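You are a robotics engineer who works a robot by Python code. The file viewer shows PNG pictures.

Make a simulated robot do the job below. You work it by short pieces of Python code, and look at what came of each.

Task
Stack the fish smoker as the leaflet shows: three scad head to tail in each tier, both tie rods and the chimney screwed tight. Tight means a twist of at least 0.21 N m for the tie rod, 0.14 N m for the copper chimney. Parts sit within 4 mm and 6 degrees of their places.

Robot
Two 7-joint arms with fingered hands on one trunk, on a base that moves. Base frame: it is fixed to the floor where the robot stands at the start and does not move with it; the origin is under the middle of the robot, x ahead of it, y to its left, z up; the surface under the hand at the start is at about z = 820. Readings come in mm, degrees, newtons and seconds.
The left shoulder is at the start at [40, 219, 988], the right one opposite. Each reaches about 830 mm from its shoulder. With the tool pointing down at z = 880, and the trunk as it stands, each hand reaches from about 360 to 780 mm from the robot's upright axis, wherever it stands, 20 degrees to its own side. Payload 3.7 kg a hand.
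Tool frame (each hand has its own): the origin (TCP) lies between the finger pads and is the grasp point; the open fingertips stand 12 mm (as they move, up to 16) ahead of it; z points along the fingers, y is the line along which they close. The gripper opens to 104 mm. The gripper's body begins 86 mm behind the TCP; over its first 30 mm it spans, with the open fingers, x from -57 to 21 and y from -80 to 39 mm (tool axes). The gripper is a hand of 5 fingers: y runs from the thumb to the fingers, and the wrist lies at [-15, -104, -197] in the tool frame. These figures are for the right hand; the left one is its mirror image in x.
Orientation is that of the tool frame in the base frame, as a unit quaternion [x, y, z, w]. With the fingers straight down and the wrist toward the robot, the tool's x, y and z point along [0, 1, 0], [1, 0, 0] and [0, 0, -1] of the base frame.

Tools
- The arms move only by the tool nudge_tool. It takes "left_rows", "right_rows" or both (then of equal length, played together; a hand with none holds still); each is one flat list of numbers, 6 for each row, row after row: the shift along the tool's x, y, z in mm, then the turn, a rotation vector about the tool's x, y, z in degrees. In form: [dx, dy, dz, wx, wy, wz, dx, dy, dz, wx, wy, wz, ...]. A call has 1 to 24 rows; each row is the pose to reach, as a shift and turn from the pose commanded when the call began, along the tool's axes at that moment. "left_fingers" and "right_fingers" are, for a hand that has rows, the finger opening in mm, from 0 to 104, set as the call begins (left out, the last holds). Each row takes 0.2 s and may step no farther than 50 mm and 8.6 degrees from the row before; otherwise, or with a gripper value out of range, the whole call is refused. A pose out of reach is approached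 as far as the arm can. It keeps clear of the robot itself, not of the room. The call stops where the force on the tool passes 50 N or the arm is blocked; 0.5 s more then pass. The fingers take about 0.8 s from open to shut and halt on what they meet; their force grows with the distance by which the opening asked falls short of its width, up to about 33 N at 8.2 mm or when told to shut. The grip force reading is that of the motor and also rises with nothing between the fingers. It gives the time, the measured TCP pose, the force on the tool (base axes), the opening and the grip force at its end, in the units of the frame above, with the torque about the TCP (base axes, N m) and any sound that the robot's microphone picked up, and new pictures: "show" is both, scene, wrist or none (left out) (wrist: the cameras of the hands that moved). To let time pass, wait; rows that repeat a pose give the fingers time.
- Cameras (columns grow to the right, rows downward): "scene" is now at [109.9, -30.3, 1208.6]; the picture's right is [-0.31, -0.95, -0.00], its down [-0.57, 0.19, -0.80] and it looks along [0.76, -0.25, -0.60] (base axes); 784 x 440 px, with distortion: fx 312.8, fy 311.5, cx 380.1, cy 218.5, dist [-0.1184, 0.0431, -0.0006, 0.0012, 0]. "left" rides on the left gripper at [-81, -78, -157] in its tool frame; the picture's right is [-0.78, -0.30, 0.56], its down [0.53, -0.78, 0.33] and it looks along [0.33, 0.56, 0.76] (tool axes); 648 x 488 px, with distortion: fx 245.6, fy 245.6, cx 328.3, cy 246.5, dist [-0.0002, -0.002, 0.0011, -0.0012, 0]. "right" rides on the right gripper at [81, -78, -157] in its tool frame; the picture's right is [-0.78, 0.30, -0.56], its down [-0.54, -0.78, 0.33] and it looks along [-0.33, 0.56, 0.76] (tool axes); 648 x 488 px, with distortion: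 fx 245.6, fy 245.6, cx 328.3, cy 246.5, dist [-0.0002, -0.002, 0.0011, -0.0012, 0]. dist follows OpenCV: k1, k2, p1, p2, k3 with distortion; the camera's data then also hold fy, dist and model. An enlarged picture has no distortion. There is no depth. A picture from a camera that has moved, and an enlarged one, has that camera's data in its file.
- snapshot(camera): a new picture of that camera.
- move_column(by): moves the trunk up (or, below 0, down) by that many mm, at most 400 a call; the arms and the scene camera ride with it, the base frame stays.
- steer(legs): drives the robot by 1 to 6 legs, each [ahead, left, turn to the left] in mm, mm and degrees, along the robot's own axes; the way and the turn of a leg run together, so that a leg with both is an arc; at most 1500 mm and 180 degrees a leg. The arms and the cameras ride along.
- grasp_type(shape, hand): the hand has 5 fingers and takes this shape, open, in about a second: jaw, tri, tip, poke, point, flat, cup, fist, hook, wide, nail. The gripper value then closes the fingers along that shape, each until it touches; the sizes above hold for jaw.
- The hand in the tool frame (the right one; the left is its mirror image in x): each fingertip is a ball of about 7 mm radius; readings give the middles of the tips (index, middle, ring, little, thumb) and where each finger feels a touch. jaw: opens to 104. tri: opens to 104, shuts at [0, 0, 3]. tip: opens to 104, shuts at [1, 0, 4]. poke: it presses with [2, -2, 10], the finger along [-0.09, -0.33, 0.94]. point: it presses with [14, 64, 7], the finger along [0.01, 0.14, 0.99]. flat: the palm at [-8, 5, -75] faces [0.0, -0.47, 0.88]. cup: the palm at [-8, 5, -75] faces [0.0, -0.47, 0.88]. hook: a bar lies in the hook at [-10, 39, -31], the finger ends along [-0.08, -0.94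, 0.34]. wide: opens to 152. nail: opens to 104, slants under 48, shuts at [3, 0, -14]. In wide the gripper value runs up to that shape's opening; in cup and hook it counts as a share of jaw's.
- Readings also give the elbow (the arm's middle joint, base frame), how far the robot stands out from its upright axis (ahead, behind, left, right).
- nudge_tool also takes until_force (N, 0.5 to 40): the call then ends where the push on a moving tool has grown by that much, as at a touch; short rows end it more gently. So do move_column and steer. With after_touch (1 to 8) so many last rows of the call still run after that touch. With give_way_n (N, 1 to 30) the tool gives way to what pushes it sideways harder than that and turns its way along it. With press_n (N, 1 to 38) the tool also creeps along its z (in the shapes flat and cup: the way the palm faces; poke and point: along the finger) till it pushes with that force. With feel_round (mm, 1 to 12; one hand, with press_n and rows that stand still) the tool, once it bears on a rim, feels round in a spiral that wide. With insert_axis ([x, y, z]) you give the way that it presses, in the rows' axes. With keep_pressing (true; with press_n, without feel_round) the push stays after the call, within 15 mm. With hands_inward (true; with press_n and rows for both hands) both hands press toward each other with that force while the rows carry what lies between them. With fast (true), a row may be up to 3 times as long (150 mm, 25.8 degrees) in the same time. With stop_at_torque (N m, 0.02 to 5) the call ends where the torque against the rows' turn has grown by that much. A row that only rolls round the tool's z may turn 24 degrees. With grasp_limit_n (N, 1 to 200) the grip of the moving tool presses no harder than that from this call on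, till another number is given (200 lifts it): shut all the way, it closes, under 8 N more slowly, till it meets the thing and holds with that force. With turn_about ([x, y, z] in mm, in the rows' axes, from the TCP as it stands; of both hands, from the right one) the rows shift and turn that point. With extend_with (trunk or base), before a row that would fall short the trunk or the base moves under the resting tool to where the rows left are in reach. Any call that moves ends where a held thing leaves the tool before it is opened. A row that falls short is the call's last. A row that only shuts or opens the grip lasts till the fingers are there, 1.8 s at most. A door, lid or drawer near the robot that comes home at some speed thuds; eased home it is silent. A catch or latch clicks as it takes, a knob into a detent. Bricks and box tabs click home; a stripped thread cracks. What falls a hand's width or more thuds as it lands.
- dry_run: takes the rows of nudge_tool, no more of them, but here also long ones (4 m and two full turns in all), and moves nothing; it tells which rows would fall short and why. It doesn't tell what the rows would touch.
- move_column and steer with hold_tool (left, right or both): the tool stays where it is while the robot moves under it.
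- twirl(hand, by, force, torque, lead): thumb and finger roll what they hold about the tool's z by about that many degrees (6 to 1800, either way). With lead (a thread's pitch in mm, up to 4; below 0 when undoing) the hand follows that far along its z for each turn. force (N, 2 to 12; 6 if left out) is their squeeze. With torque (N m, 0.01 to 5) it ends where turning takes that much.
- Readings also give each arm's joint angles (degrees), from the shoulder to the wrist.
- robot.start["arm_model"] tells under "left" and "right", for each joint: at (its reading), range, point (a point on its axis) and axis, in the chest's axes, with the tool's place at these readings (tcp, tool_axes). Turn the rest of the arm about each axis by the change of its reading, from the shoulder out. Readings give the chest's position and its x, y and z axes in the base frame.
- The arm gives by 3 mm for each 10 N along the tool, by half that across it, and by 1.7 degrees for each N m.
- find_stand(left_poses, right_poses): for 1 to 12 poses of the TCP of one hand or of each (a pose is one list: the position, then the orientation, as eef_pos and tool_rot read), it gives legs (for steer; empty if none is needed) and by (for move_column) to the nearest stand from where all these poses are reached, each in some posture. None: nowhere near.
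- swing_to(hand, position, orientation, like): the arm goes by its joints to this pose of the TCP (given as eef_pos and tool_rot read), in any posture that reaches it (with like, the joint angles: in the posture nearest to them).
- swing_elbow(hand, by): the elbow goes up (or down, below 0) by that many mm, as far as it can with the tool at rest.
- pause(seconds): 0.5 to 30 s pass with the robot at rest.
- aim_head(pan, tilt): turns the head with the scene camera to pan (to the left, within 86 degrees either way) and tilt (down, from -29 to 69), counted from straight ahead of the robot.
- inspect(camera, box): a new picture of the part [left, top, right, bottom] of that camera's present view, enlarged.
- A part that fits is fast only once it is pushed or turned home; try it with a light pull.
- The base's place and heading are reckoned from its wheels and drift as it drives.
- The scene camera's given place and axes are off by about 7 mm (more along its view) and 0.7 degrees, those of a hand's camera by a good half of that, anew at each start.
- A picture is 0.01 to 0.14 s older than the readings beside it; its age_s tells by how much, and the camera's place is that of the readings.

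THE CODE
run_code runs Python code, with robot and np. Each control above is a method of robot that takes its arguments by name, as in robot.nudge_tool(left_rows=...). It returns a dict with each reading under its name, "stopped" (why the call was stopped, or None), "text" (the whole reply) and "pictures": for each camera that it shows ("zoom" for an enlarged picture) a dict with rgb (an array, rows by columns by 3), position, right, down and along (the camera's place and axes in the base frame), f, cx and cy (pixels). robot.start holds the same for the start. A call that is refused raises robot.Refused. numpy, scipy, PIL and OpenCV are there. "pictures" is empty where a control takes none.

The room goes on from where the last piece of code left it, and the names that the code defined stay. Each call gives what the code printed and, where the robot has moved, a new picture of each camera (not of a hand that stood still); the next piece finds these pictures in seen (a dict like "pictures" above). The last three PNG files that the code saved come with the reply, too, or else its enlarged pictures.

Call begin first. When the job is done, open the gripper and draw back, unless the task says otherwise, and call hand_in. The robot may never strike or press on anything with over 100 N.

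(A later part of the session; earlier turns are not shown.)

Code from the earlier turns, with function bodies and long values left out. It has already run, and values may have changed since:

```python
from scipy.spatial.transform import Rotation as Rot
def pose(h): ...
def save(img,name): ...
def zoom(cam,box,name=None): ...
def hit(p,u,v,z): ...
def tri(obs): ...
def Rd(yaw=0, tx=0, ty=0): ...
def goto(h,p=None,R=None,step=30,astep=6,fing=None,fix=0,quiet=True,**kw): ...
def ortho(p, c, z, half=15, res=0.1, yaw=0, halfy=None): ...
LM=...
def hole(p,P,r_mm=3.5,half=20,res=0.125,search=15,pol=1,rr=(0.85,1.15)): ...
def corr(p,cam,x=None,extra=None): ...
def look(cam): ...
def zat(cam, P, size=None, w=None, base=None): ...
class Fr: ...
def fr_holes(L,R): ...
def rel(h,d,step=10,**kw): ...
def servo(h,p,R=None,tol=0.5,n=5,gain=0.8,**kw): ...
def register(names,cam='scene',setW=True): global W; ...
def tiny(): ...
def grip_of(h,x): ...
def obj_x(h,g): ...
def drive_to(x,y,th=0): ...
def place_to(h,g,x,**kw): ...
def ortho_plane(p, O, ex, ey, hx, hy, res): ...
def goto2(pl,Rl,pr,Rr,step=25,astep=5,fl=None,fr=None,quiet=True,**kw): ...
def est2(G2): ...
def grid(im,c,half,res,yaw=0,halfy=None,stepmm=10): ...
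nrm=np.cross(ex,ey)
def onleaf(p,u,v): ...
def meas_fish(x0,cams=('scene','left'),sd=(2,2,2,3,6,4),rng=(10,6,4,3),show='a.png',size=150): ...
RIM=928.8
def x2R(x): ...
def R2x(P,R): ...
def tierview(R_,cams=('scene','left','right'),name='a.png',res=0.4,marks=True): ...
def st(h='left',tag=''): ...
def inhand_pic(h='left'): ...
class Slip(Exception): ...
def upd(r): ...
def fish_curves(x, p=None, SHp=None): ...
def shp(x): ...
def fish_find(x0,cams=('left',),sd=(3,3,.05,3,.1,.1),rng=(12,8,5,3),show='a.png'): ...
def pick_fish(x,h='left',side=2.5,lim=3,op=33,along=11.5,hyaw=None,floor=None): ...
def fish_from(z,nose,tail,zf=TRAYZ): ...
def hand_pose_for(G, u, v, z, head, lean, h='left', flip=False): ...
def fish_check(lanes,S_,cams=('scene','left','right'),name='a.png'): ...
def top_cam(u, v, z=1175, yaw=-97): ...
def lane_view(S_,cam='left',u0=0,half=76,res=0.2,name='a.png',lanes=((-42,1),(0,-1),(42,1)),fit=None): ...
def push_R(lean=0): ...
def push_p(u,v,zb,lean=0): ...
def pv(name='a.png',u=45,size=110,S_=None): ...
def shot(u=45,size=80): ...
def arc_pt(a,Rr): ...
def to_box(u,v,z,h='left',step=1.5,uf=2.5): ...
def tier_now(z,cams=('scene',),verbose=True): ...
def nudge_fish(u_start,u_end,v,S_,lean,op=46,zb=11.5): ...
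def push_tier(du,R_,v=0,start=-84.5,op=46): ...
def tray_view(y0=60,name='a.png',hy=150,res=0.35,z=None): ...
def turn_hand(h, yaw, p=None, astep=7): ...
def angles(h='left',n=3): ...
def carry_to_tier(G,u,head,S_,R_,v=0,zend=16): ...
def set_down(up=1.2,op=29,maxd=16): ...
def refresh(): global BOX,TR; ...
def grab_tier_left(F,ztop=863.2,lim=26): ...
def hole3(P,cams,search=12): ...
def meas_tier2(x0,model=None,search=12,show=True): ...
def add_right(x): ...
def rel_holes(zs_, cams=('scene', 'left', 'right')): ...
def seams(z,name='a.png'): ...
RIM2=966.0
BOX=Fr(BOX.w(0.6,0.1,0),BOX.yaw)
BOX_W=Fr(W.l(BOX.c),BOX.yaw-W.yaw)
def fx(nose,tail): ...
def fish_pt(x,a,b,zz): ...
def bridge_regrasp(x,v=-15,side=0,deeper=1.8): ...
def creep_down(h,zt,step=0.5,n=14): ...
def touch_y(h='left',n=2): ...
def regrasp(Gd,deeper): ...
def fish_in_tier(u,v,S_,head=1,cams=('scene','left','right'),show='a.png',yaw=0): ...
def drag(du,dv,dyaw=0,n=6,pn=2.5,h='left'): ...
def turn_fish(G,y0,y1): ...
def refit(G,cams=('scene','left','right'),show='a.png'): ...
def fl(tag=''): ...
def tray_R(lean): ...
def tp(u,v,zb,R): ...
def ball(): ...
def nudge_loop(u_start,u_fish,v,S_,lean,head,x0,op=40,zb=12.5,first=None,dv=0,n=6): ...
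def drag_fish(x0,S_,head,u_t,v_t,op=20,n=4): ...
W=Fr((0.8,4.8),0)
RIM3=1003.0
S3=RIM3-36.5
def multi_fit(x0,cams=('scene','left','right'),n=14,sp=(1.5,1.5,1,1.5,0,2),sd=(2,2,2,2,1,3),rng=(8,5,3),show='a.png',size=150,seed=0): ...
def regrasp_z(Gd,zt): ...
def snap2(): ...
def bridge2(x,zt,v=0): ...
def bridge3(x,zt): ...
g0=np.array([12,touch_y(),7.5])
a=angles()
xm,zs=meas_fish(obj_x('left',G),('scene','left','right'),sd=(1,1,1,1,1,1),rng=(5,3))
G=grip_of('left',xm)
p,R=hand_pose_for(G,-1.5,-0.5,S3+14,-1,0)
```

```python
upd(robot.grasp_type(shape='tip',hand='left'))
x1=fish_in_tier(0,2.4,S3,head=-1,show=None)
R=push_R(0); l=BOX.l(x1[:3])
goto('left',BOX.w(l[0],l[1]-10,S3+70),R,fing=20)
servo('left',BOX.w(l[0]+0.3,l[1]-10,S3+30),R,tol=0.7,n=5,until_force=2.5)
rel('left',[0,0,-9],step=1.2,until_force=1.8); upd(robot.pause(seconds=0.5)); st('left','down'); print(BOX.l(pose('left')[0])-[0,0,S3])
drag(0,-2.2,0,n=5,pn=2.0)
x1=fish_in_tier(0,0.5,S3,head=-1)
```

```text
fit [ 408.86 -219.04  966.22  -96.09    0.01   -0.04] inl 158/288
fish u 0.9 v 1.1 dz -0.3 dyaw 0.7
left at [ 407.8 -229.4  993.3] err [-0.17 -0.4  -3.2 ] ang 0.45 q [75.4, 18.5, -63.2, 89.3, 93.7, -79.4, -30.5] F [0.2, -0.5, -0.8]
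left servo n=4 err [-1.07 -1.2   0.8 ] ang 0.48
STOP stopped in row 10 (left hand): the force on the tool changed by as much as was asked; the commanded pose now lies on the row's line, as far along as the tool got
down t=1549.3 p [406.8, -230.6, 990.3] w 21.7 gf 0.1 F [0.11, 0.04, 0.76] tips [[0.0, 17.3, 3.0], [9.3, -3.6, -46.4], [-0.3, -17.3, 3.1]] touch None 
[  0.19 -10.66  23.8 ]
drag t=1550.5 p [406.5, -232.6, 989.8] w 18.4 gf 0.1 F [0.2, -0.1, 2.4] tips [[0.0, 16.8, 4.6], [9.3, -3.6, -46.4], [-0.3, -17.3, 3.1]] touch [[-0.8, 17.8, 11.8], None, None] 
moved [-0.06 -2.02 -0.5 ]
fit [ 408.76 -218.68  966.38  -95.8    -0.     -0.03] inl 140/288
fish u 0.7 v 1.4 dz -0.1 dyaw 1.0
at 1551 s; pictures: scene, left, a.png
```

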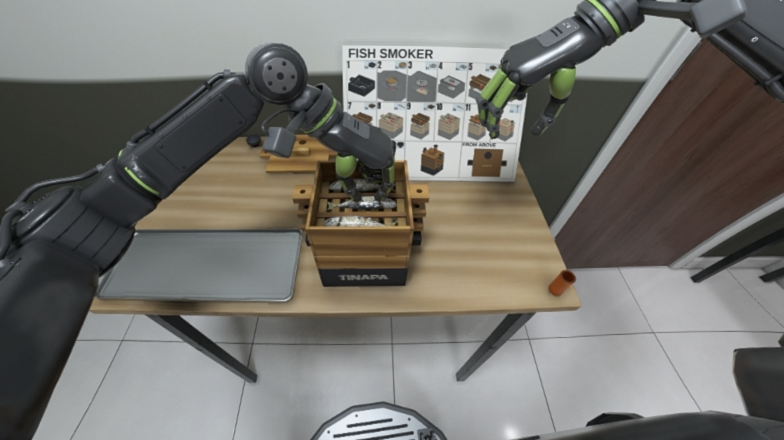

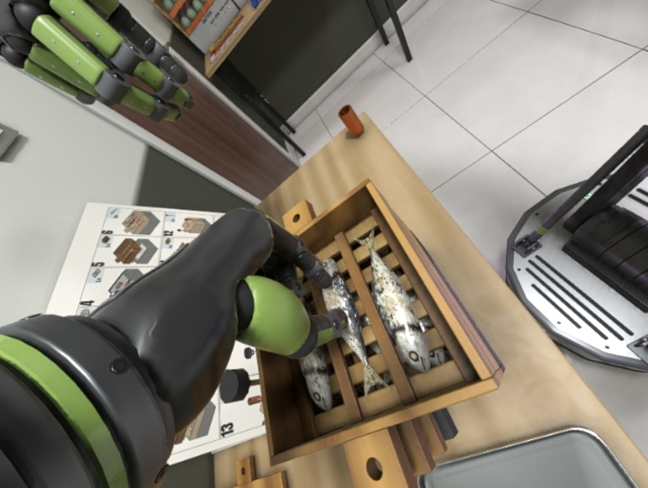

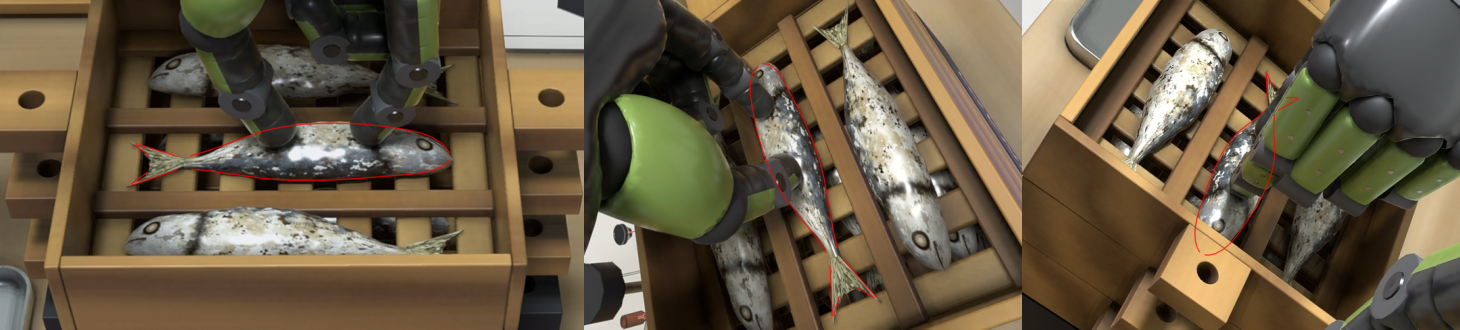

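```python
drag(-0.3,-2.2,0,n=6,pn=2.8)
x1=fish_in_tier(0.5,0,S3,head=-1,show=None)
rel('left',[0,0,10],step=2.5); rel('left',[0,0,35],step=12)
x1=fish_in_tier(0.5,BOX.l(x1[:3])[1],S3,head=-1)
top_cam(-5,45,z=1242)
z,im=lane_view(S3,res=0.25,name='b.png')
```

```text
drag t=1552.0 p [406.0, -235.1, 990.5] w 19.0 gf 0.1 F [-0.1, 0.5, 3.2] tips [[0.0, 16.8, 4.6], [9.3, -3.6, -46.4], [-0.3, -17.3, 3.1]] touch [[0.9, 19.2, 12.3], None, None] 
moved [-0.2  -2.54  0.7 ]
fit [ 409.2  -219.72  966.33  -96.34    0.01   -0.01] inl 119/288
fish u 1.3 v 0.4 dz -0.2 dyaw 0.4
left at [ 407.4 -233.   998.8] err [ 1.4  2.1 -1.7] ang 0.11 q [75.7, 18.0, -62.7, 89.4, 93.5, -79.5, -29.9] F [0.5, 0.2, -0.5]
fit [ 409.15 -219.06  966.36  -96.29    0.01   -0.04] inl 139/288
fish u 1.2 v 1.1 dz -0.1 dyaw 0.5
at 1557 s; pictures: scene, left, a.png, b.png
```

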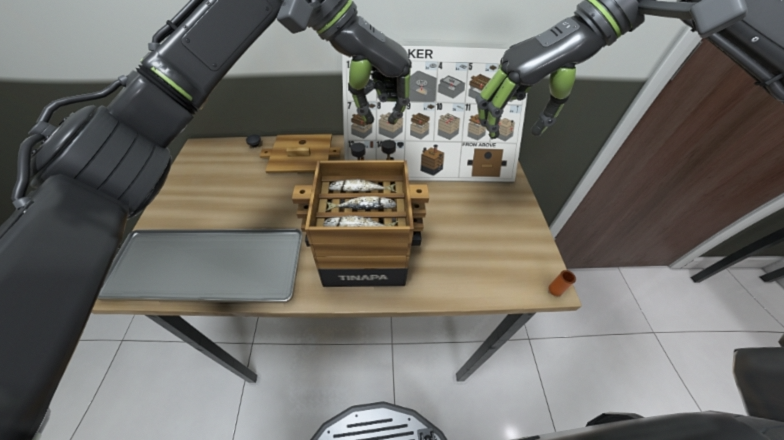

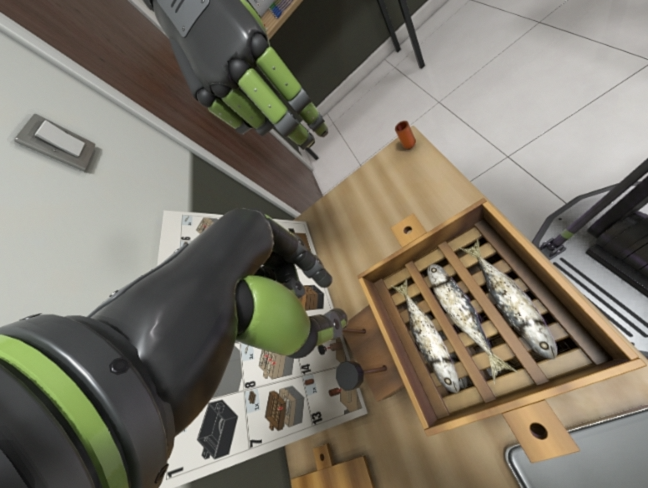

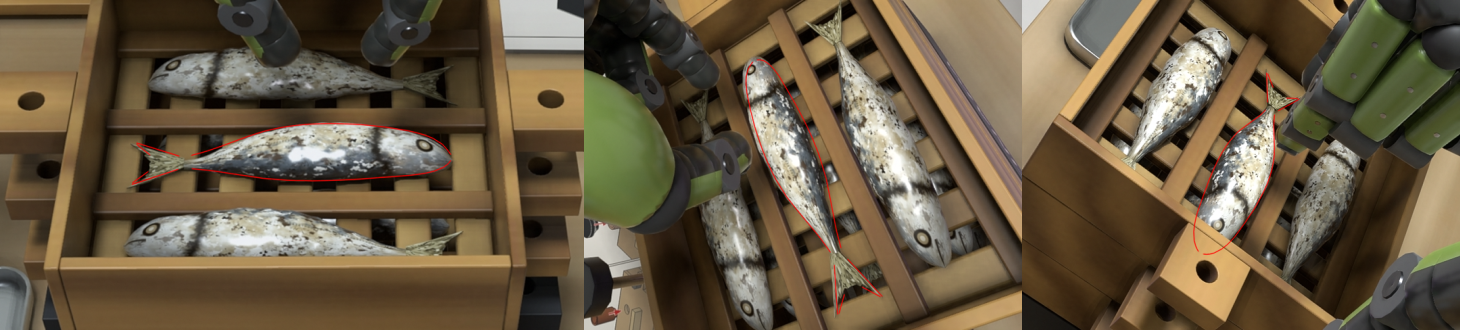

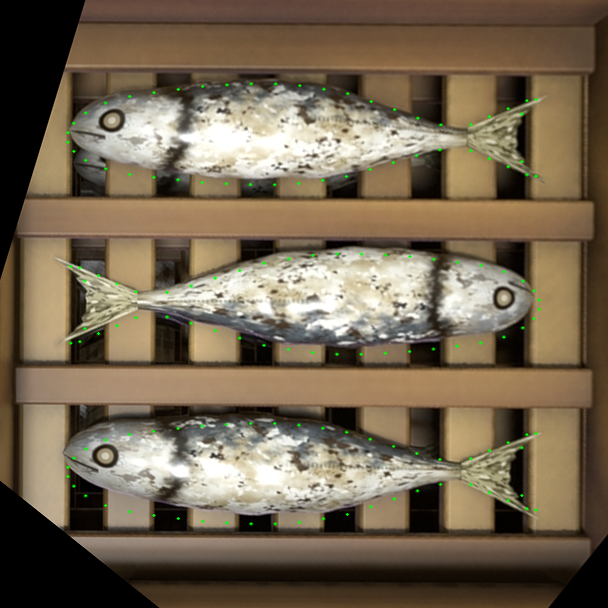

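```python
upd(robot.grasp_type(shape='tri',hand='left'))
R=Rd(BOX.yaw)
goto('left',BOX.w(0.3,-8,S3+75),R,fing=10)
goto('left',BOX.w(0.3,-8,S3+32),R,step=10,until_force=3)
servo('left',BOX.w(0.6,-8,S3+27),R,tol=0.7,n=5,until_force=2.5)
rel('left',[0,0,-11],step=1.2,until_force=1.8); upd(robot.pause(seconds=0.5)); st('left','down'); print(BOX.l(pose('left')[0])-[0,0,S3])
x1=fish_in_tier(1,1.2,S3,head=-1,show=None)
drag(-0.3,-2.3,0,n=6,pn=2.2)
x1=fish_in_tier(0.5,-0.5,S3,head=-1)
```

```text
left servo n=4 err [ 0.08 -0.79 -0.2 ] ang 0.28
STOP stopped in row 9 (left hand): the force on the tool changed by as much as was asked; the commanded pose now lies on the row's line, as far along as the tool got
down t=1570.1 p [408.4, -227.9, 988.4] w 11.5 gf 0.1 F [0.02, -0.13, 0.37] tips [[-9.2, 11.6, 4.2], [9.0, 11.5, 4.6], [0.1, -13.0, 1.5]] touch [[-7.9, 8.3, 9.4], None, None] 
[ 1.46 -7.79 21.9 ]
fit [ 408.23 -218.65  966.35  -96.37   -0.01   -0.04] inl 129/288
fish u 0.2 v 1.4 dz -0.2 dyaw 0.4
drag t=1571.5 p [407.8, -229.4, 985.9] w 12.2 gf 2.2 F [1.2, 0.7, 3.1] tips [[-9.2, 11.6, 4.2], [9.2, 13.1, 4.0], [0.1, -13.0, 1.5]] touch [[-9.0, 8.3, 8.9], None, [0.1, -10.4, 8.9]] 
moved [-0.42 -1.56 -2.5 ]
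fit [ 407.94 -219.85  966.41  -96.17   -0.02    0.01] inl 136/288
fish u 0.1 v 0.2 dz -0.1 dyaw 0.6
at 1572 s; pictures: scene, left, a.png
```

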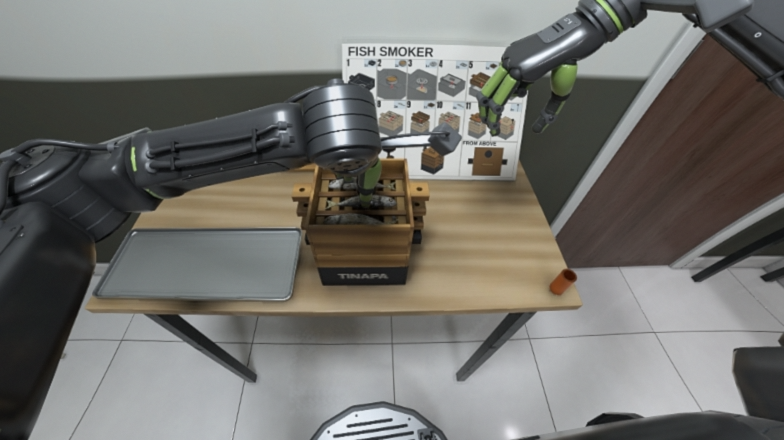

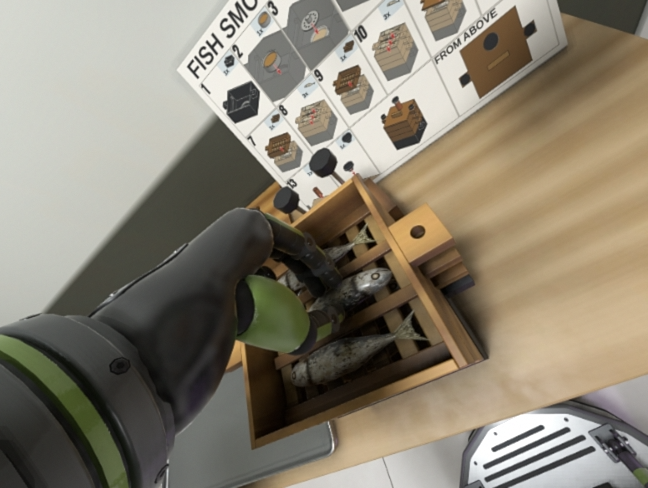

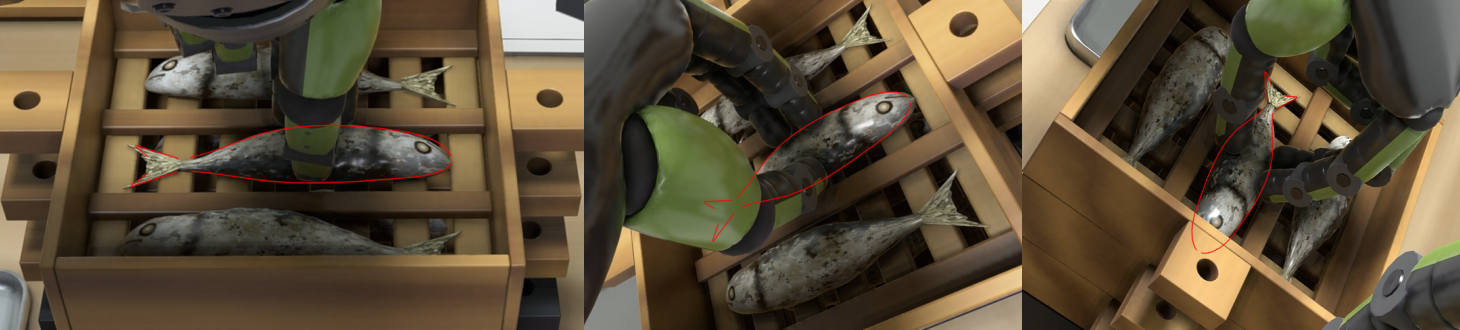

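```python
drag(0,-1.0,0,n=4,pn=2.0)
upd(robot.nudge_tool(left_rows=[0.]*6*2,left_fingers=24))
rel('left',[0,0,10],step=2.5); rel('left',[0,0,55],step=12)
top_cam(-5,45,z=1242)
z,im=lane_view(S3,res=0.25,name='b.png')
for u,hd in ((42,1),(0,-1),(-42,1)): fish_in_tier(u,0,S3,head=hd,show=None,yaw=-2 if u<0 else 0)
rel_holes([RIM3,RIM2,RIM],cams=('scene','right'))
```

```text
drag t=1572.8 p [406.3, -230.5, 985.7] w 9.9 gf 2.4 F [-0.4, 0.4, 3.2] tips [[-8.4, 9.5, 2.9], [9.1, 10.0, 3.0], [0.2, -10.9, 1.9]] touch [[-9.5, 7.1, 7.9], [4.3, 7.2, 10.5], [-0.2, -8.6, 7.6]] 
moved [-1.36 -1.27 -0.2 ]
fit [ 449.99 -225.95  966.37   82.15    0.05   -0.09] inl 134/288
fish u 42.5 v -0.9 dz -0.1 dyaw -1.1
fit [ 407.29 -220.57  966.29  -97.57    0.      0.02] inl 164/288
fish u -0.5 v -0.6 dz -0.2 dyaw -0.8
fit [ 367.53 -215.08  966.38   80.73    0.02   -0.03] inl 116/288
fish u -40.6 v 0.1 dz -0.1 dyaw -2.5
scene L ['1003:(-0.2,-0.5) s1.00', '966:(0.3,-0.1) s0.98', '929:-']
scene R ['1003:(-1.4,-0.0) s1.00', '966:(-0.2,0.1) s0.99', '929:(-0.3,-0.2) s0.79']
right R ['1003:(-0.7,0.3) s1.00', '966:(0.3,0.1) s0.84', '929:(-1.8,-2.1) s0.60']
at 1581 s; pictures: scene, left, b.png
```

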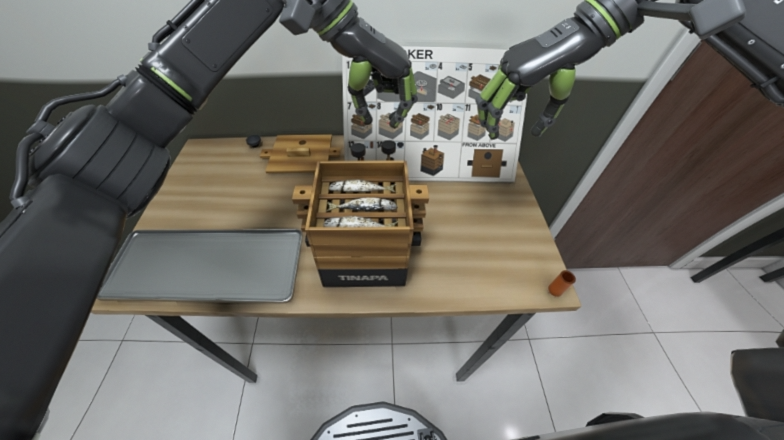

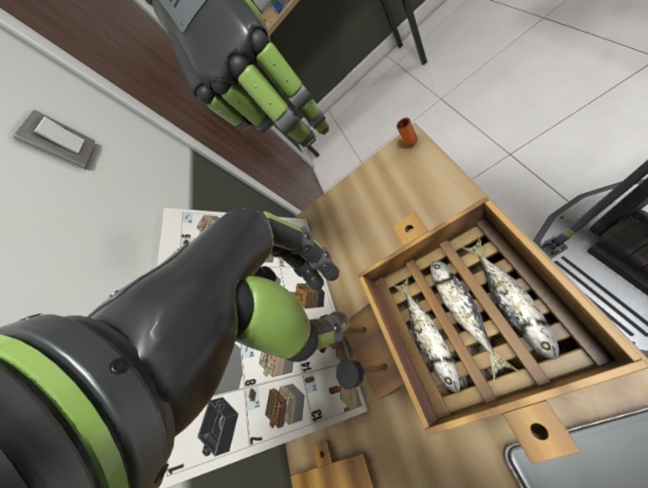

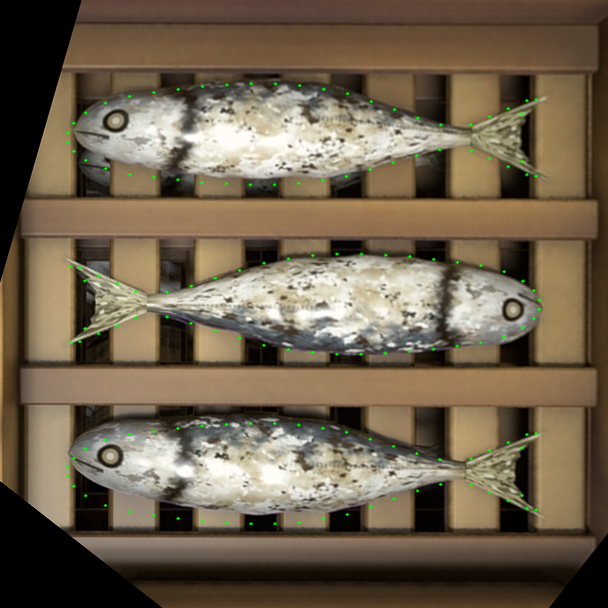

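```python
b=look('right'); save(b['rgb'],'b.png')
z=zoom('scene',[340,40,540,185]); save(z['rgb'],'a.png')
```

```text
at 1581 s; pictures: b.png, a.png
```

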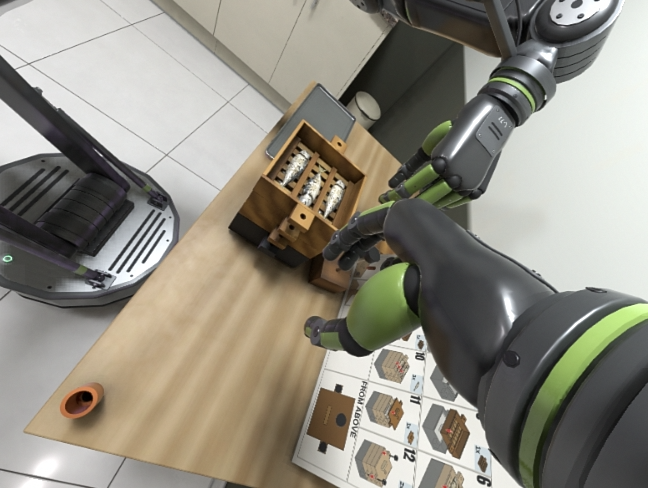

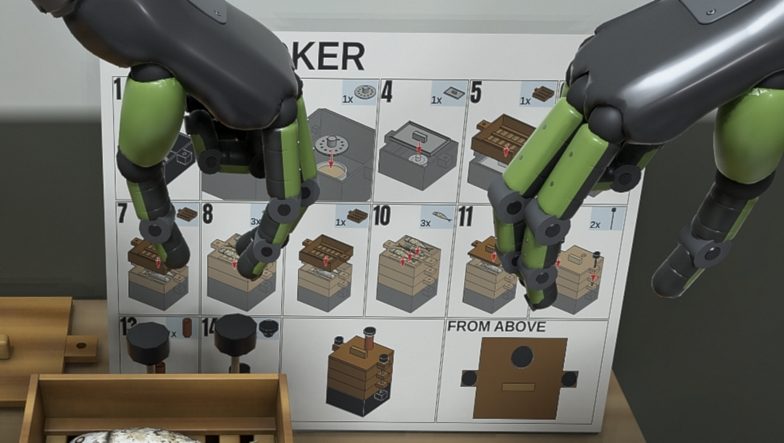

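```python
goto2([400,40,1090],Rd(-97),BOX.w(40,-200,1110),Rd(30))
upd(robot.pause(seconds=0.5))
sb=corr(look('scene'),'scene')
ims=[]
ex=np.cross([0,0,1],nrm); ex/=np.linalg.norm(ex); 
if ex[1]>0: ex=-ex
ey=np.cross(nrm,ex); ey=ey if ey[2]<0 else -ey
for (u,v) in ((510,88),(400,128),(446,128),(480,129)):
    P=onleaf(sb,u,v); z=zat('right',P,90)
    ims.append(ortho_plane(z,P,ex,ey,36,40,0.2) if z is not None else np.zeros((400,360,3),np.uint8))
save(np.hstack(ims),'a.png')
```

```text
at 1587 s; pictures: scene, right, left, a.png
```

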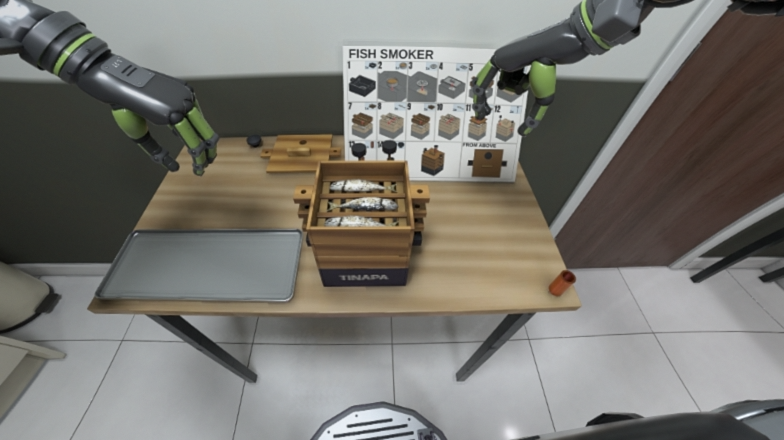

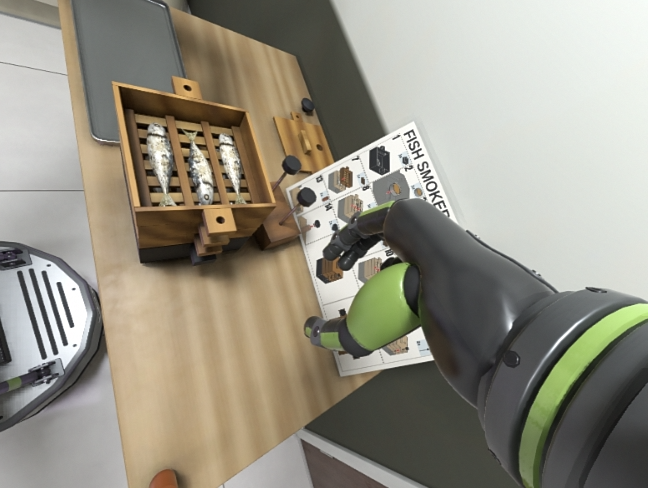

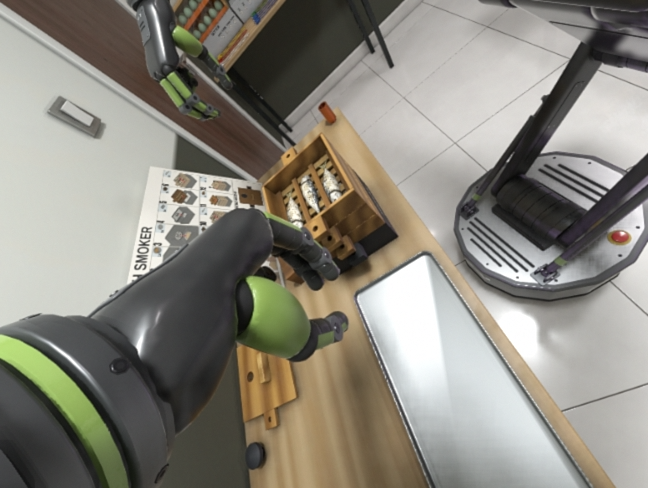

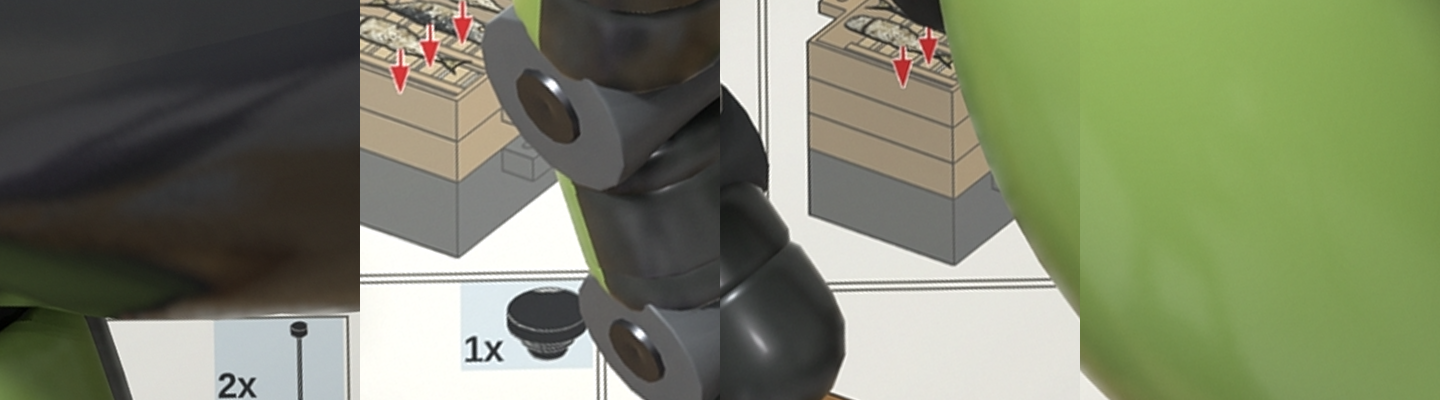

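```python
goto('right',BOX.w(-60,-260,1110),Rd(83))
R=Rot.from_euler('z',BOX.yaw,degrees=True)*Rot.from_euler('y',-28,degrees=True)*Rd(0)
goto('left',BOX.w(60,110,1080),Rd(-7)); goto('left',BOX.w(140,40,1050),R); upd(robot.pause(seconds=0.5))
sb=corr(look('scene'),'scene')
P10=onleaf(corr(seen['scene'],'scene'),449,122); P8=onleaf(corr(seen['scene'],'scene'),391,122); P6=onleaf(corr(seen['scene'],'scene'),511,83); P11=onleaf(corr(seen['scene'],'scene'),478,124)
ims=[]
for P in (P6,P8,P10,P11):
    z=zat('left',P,90); ims.append(ortho_plane(z,P,ex,ey,36,40,0.2) if z is not None else np.zeros((400,360,3),np.uint8))
save(np.hstack(ims),'a.png')
```

```text
at 1596 s; pictures: scene, right, left, a.png
```

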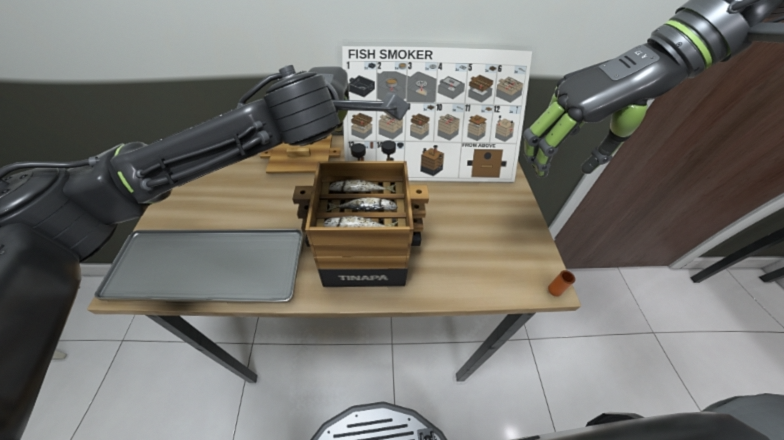

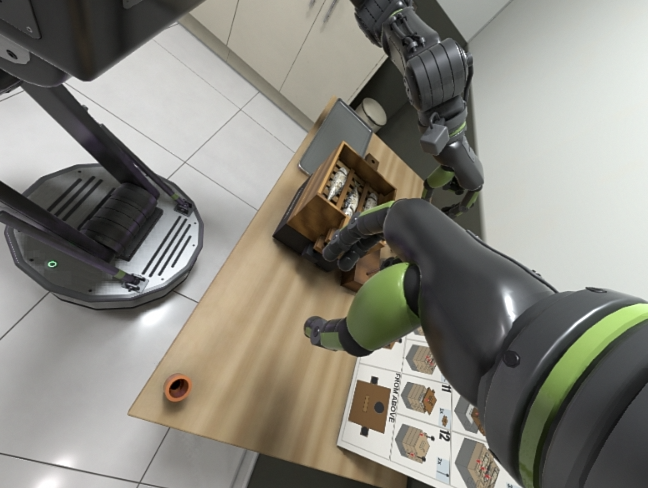

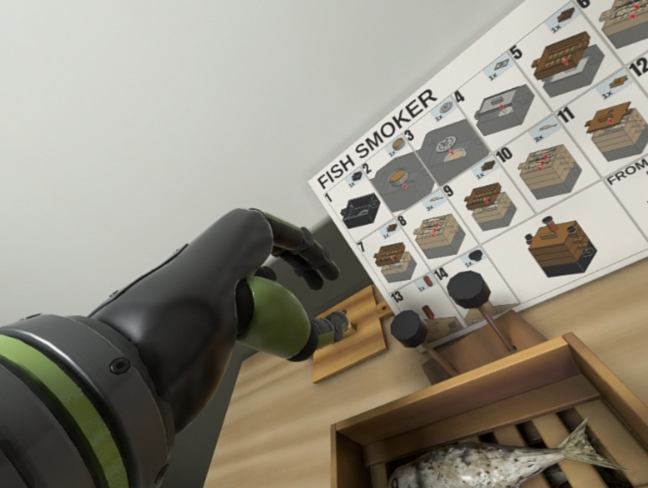

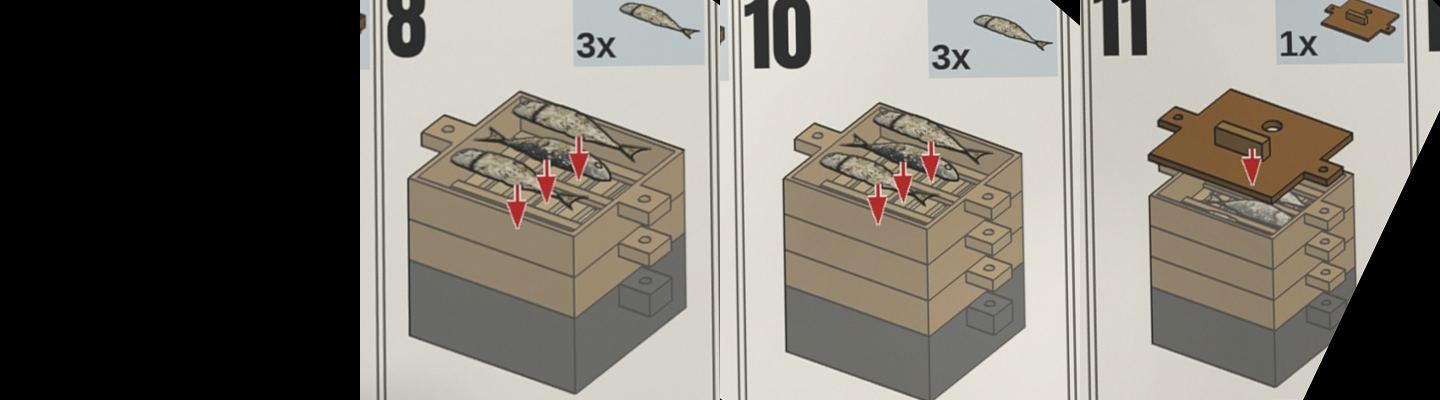

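```python
LM['s3L']=BOX_W.w(-0.3,91.3,RIM3); LM['s3R']=BOX_W.w(-1.4,-91.8,RIM3)
sb=corr(seen['scene'],'scene')
for nm,uv in (('TL',(342,46)),('BL',(346,160)),('TR',(533,51)),('BR',(516,181))): print(nm,onleaf(sb,*uv))
goto('left',BOX.w(40,150,1090),Rd(-7))
goto2([400,30,1090],Rd(-7),[270,-470,1110],Rd(83),fl=40)
drive_to(90,-100)
upd(robot.aim_head(pan=-5,tilt=42))
register(['s3L','s3R','lidL','lidR']); refresh()
LF=fr_holes(W.w(LM['lidL']),W.w(LM['lidR'])); print(LF)
goto('left',LF.w(-30,60,1010),Rd(LF.yaw)); upd(robot.pause(seconds=0.5))
z=zat('scene',LF.w(0,0,840),170); z2=zat('left',LF.w(0,0,840),190); save(np.hstack([z['rgb'][:436],z2['rgb'][:436]]),'a.png')
```

```text
TL [ 772.23 -217.3  1086.98]
BL [ 650.6  -202.98  866.85]
TR [ 704.76 -628.14 1089.91]
BR [ 562.26 -612.27  832.29]
left at [ 467.1  -74.  1087.6] err [ 1.77  1.78 -2.4 ] ang 0.42 q [88.2, 36.3, -63.4, 107.8, 63.1, -95.9, 56.0] F [0.5, 0.5, -0.3]
base [89.3, -108.8, -0.1] None
scene Fr(-2.16,3.92,yaw -0.05) {'s3L': [-0.7, 0.1], 's3R': [-0.0, -0.1], 'lidL': [0.3, 0.3], 'lidR': [0.4, -0.2]}
BOX Fr(406.00,-220.97,yaw -7.00)
Fr(737.89,-85.93,yaw -7.03)
left at [ 716.9  -24.5 1007.5] err [ 1.44 -1.79 -2.5 ] ang 0.16 q [80.9, 22.6, -68.2, 78.9, 51.6, -79.6, 44.7] F [0.0, -0.3, -0.1]
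at 1606 s; pictures: scene, right, left, a.png
```

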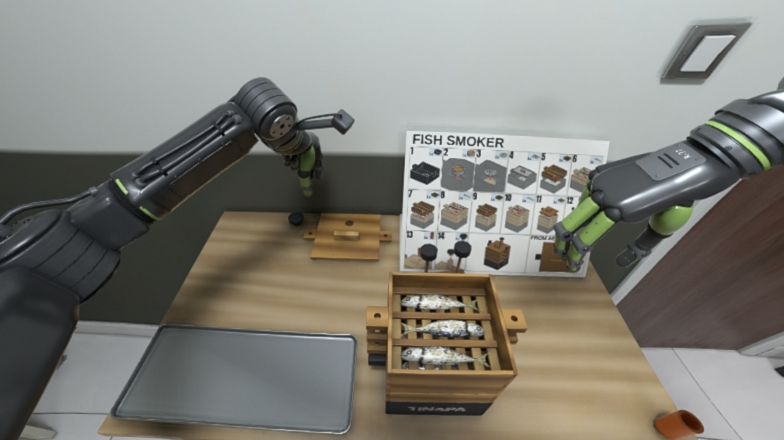

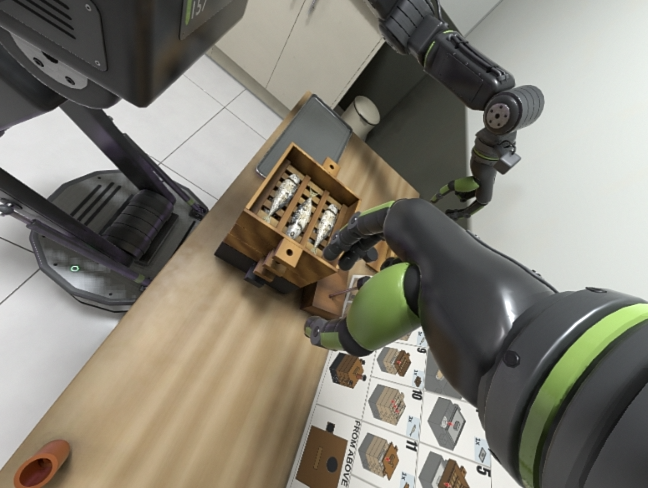

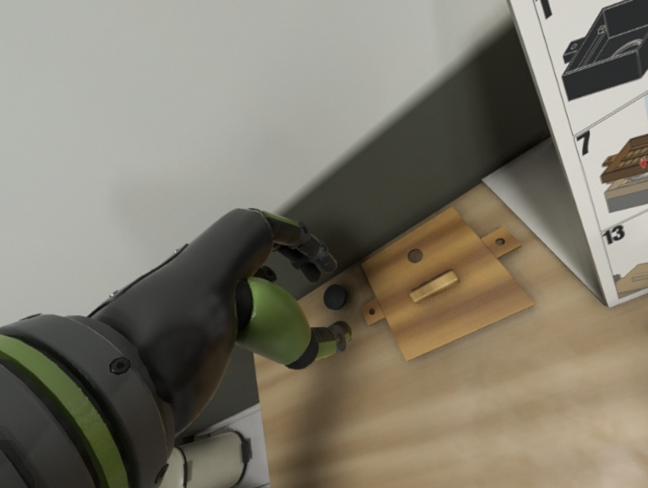

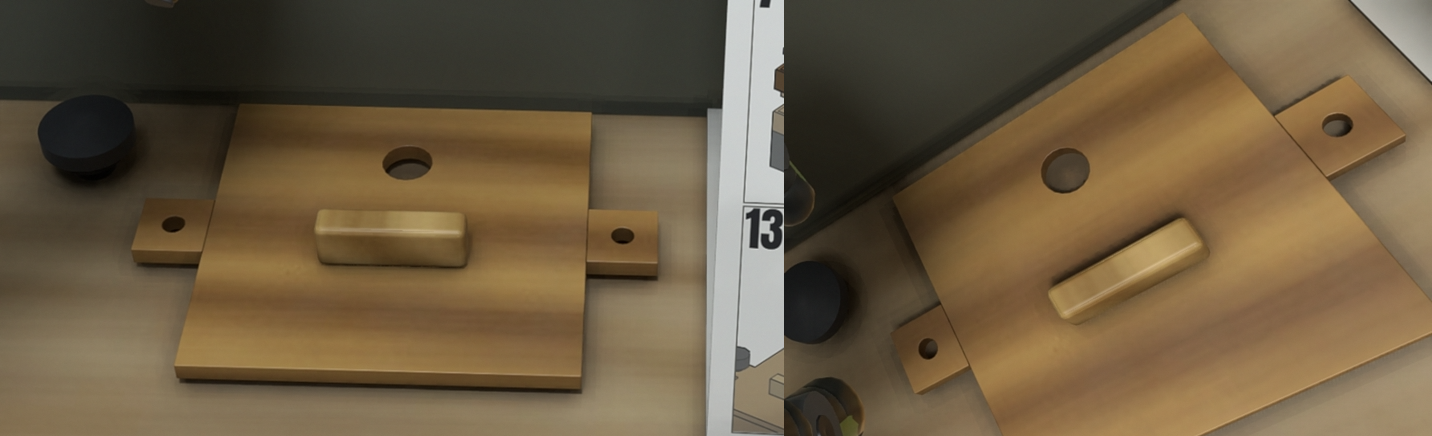

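```python
zs_,zl_=z,z2
def tt(a,b): 
    X,e=tri([(zs_,*a),(zl_,b[0]-784,b[1])]); return LF.l(X),np.round(e,1)
print('top back left',tt((318,211),(1049,291))); print('top back right',tt((464,213),(1185,217)))
print('hole',tt((407.5,163),(1065.5,170.5)))
for c,zz in (('s',zs_),('l',zl_)):
    X,r_,s,v,uv=hole(zz,LF.w(45,0,834.5),10,half=25,search=10,rr=(.8,1.25),res=0.2); print(c,LF.l(X),r_,s)
print('front foot',LF.l(hit(zs_,317,263,834.5)),LF.l(hit(zs_,466,266,834.5)))
print('lid corners',[LF.l(hit(zs_,*uv,834.5)) for uv in ((239,104),(591,113),(175,367),(582,376))])
for n in ('lidL','lidR'):
    X,e=hole3(W.w(LM[n]),('scene','left')); print(n,LF.l(X),e)
ims=[grid(ortho(zz,LF.w(0,0,0),h_,30,0.2,LF.yaw,45)[0],None,30,0.2,halfy=45) for h_ in (852,) for zz in (zs_,zl_)]
zc=zat('scene',[840,52,835],70); zc2=zat('left',[840,52,835],70)
save(np.hstack(ims),'a.png'); save(np.hstack([zc['rgb'][:436],zc2['rgb'][:436]]),'b.png')
```

```text
top back left (array([ -9.77,  28.28, 853.66]), array([0.9, 0.9]))
top back right (array([-10.13, -29.73, 855.28]), array([0.7, 0.7]))
hole (array([ 38.83,  -0.78, 834.99]), array([0.4, 0.4]))
s [ 39.58  -0.05 834.5 ] 10.388620458569768 0.9845747947692871
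l [ 39.54  -0.97 834.5 ] 10.458109006310785 0.959274411201477
front foot [-20.02  29.98 834.5 ] [-19.49 -29.76 834.5 ]
lid corners [array([ 73.96,  77.32, 834.5 ]), array([ 73.85, -77.03, 834.5 ]), array([-75.81,  76.2 , 834.5 ]), array([-74.71, -78.05, 834.5 ])]
lidL [ -0.69  91.25 834.7 ] [0.41, 0.41]
lidR [ -0.64 -92.35 835.24] [0.35, 0.35]
at 1606 s; pictures: a.png, b.png
```

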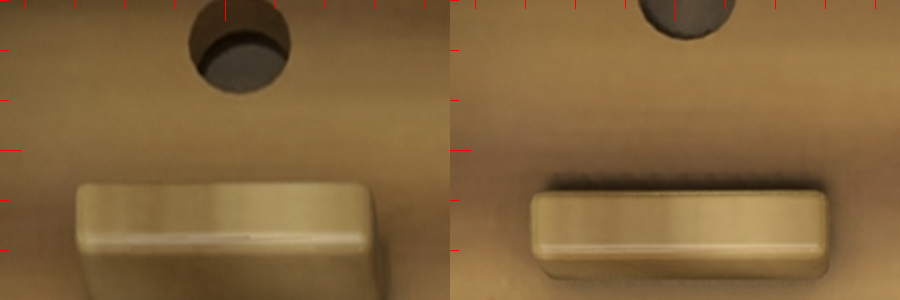

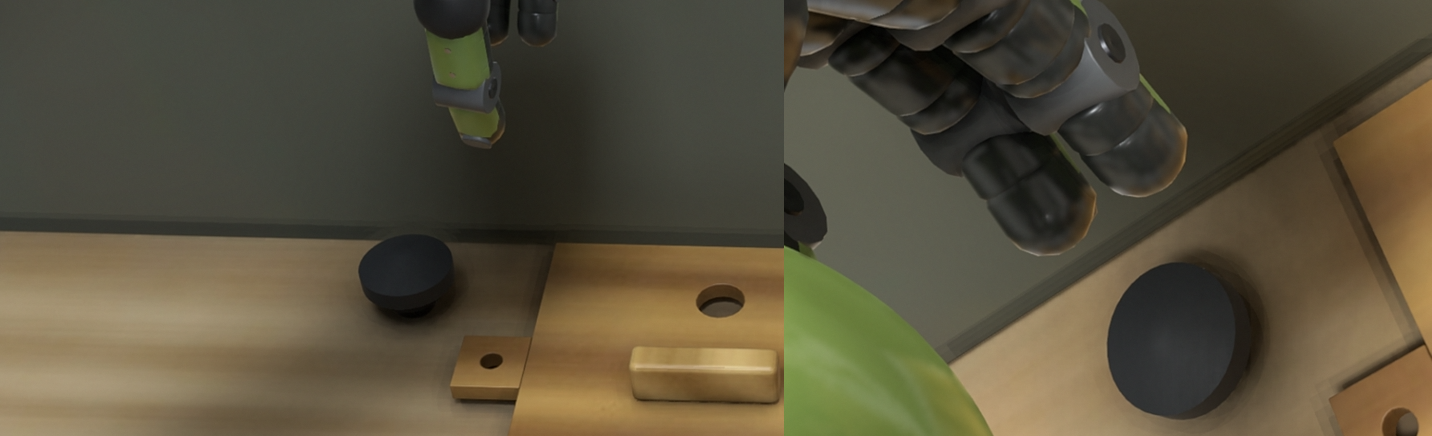

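```python
CAPX,e=tri([(zc,406,260),(zc2,1172-784,338)]); print('cap top',CAPX,e,LF.l(CAPX)); CAP_W=W.l(CAPX)
LF=Fr(LF.w(-0.65,-0.55,0)[:2],LF.yaw)
R=Rd(LF.yaw)
goto('left',LF.w(-13.9,0,915),R,fing=36)
goto('left',LF.w(-13.9,0,880),R,step=10,until_force=4)
servo('left',LF.w(-13.9,0,872),R,tol=0.8,n=3,until_force=3)
r=goto('left',LF.w(-13.9,0,850),R,step=4,until_force=3); assert not r['stopped']
servo('left',LF.w(-13.9,0,849.8),R,tol=0.8,n=3,until_force=3)
upd(robot.nudge_tool(left_rows=[0.]*6*2,left_fingers=0,grasp_limit_n=20)); st('left','closed')
GL=grip_of('left',np.array([*LF.c[:2],834.7,LF.yaw,0,0]))
rel('left',[0,0,8],step=2); st(); rel('left',LF.R.apply([-5,8,35]),step=6); upd(robot.pause(seconds=0.5)); st()
p=obj_x('left',GL)[:3]; z=zat('scene',p,170); z2=zat('left',p,190); save(np.hstack([z['rgb'][:436],z2['rgb'][:436]]),'a.png')
```

```text
cap top [796.69  41.51 849.99] [1.01, 1.01] [ 42.75 133.68 849.99]
left at [721.7 -81.  916.8] err [-1.68  3.7   1.8 ] ang 0.17 q [74.4, 14.4, -73.8, 71.8, 43.7, -71.6, 50.4] F [0.2, 0.1, -1.0]
left servo n=2 err [ 0.92 -1.6   0.  ] ang 0.23
left at [723.4 -82.4 847.7] err [ 0.02  2.3  -2.3 ] ang 0.24 q [68.0, 12.8, -75.4, 67.1, 38.6, -64.3, 51.2] F [-0.3, 0.3, 0.0]
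left at [720.6 -84.7 850.6] err [-2.79 -0.46  1.22] ang 0.63 q [68.4, 12.2, -75.4, 66.6, 39.0, -65.2, 50.8] F [-0.6, 0.4, 0.1]
left servo n=2 err [0.32 1.2  0.1 ] ang 0.06
closed t=1617.8 p [723.7, -83.4, 849.7] w 7.9 gf 20.1 F [0.3, 0.15, 0.04] tips [[-10.2, 8.1, 4.2], [7.7, 8.2, 2.9], [-0.4, -15.2, 2.8]] touch [[-9.1, 4.6, 3.7], [7.9, 4.2, 2.9], [-0.5, -9.4, 2.8]] 
 t=1619.4 p [723.2, -85.8, 857.4] w 6.7 gf 20.1 F [-0.6, 0.4, -2.1] tips [[-10.2, 8.1, 4.2], [8.6, 9.1, 4.1], [-0.4, -15.4, 3.1]] touch [[-10.9, 3.8, 4.0], [8.4, 5.3, 3.7], [0.2, -11.0, 3.5]] 
left at [720.9 -79.5 894.3] err [ 1.68 -2.25  1.9 ] ang 0.00 q [71.8, 14.8, -74.1, 71.7, 41.9, -69.5, 50.8] F [-0.5, -1.1, -1.3]
 t=1622.1 p [720.9, -79.3, 894.4] w 6.7 gf 19.6 F [-0.1, -0.39, -1.84] tips [[-6.4, 8.3, 4.6], [8.6, 9.1, 4.1], [-1.4, -14.4, 3.1]] touch [[-7.1, 4.9, 3.6], [8.3, 4.7, 3.0], [0.4, -9.7, 3.1]]
at 1622 s; pictures: scene, left, a.png
```

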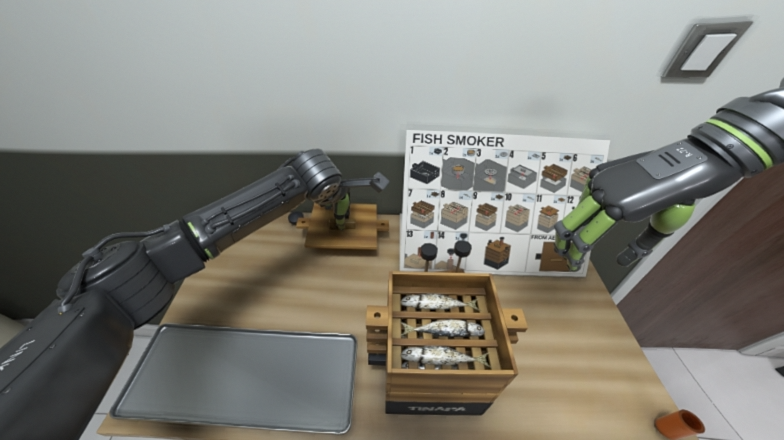

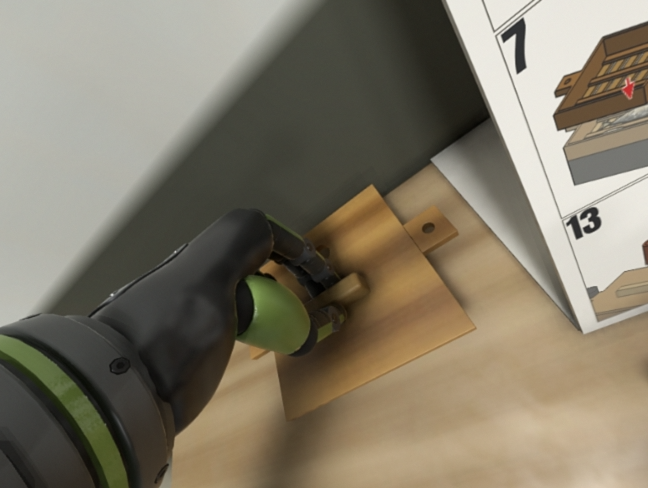

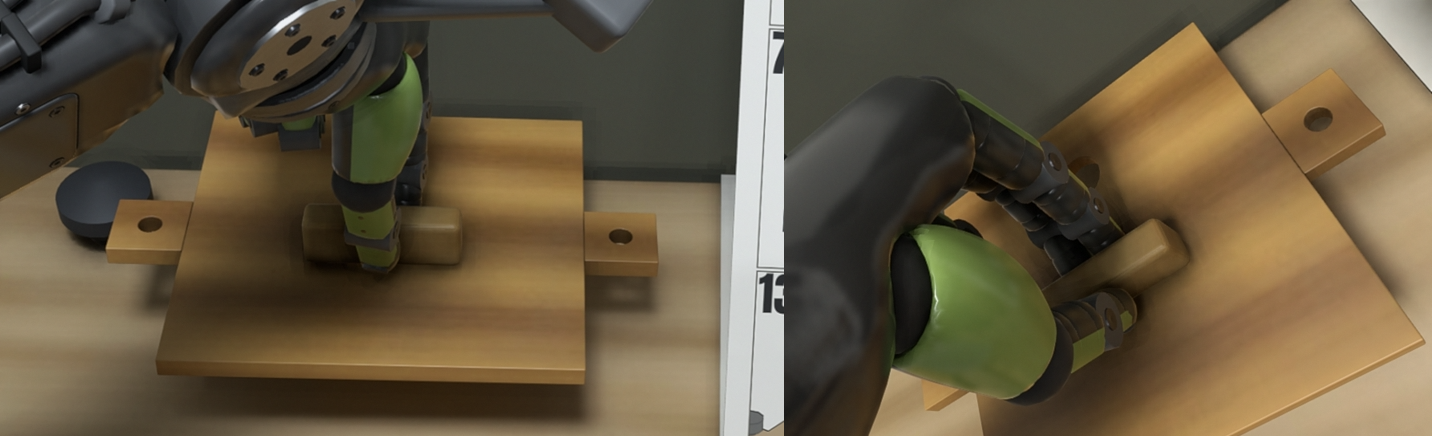

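```python
place_to('left',GL,[715,-40,950,-7,0,0],step=12); 
place_to('left',GL,[620,0,1050,-7,0,0],step=15); st()
drive_to(-45,-199)
upd(robot.aim_head(pan=-8,tilt=48)); st()
W=Fr((-1,3.5),0.1)
register(['s3L','s3R']); refresh()
rel_holes([RIM3,RIM2],cams=('scene',)); tiny()
```

```text
left at [700.8 -34.3 962.7] err [-0.72  2.71 -2.3 ] ang 0.23 q [76.9, 23.7, -70.8, 83.7, 48.3, -77.5, 49.7] F [0.5, -0.4, -1.7]
 t=1627.5 p [606.7, 3.4, 1064.4] w 7.1 gf 19.9 F [0.5, -0.1, -2.1] tips [[-8.0, 9.0, 4.3], [10.1, 8.4, 3.4], [0.2, -14.0, 2.2]] touch [[-7.1, 4.2, 4.1], [10.3, 4.2, 3.4], [0.3, -9.9, 3.5]] 
base [-36.8, -192.7, 0.4] None
 t=1630.5 p [478.1, -82.6, 1065.4] w 7.0 gf 20.1 F [0.6, 0.3, -2.1] tips [[-10.0, 7.6, 3.8], [10.1, 8.4, 3.4], [-0.1, -14.8, 1.3]] touch [[-9.8, 4.3, 3.5], [9.9, 3.7, 3.0], [0.8, -9.8, 3.4]] 
scene Fr(-1.37,3.58,yaw 0.04) {'s3L': [0.0, 0.1], 's3R': [-0.0, -0.1]}
BOX Fr(407.12,-220.70,yaw -6.91)
scene L ['1003:(-0.2,-0.5) s0.99', '966:(0.4,-0.1) s0.94']
scene R ['1003:(-1.3,-0.0) s1.00', '966:(-0.1,0.0) s0.99']
at 1630 s; pictures: scene, right, left
```

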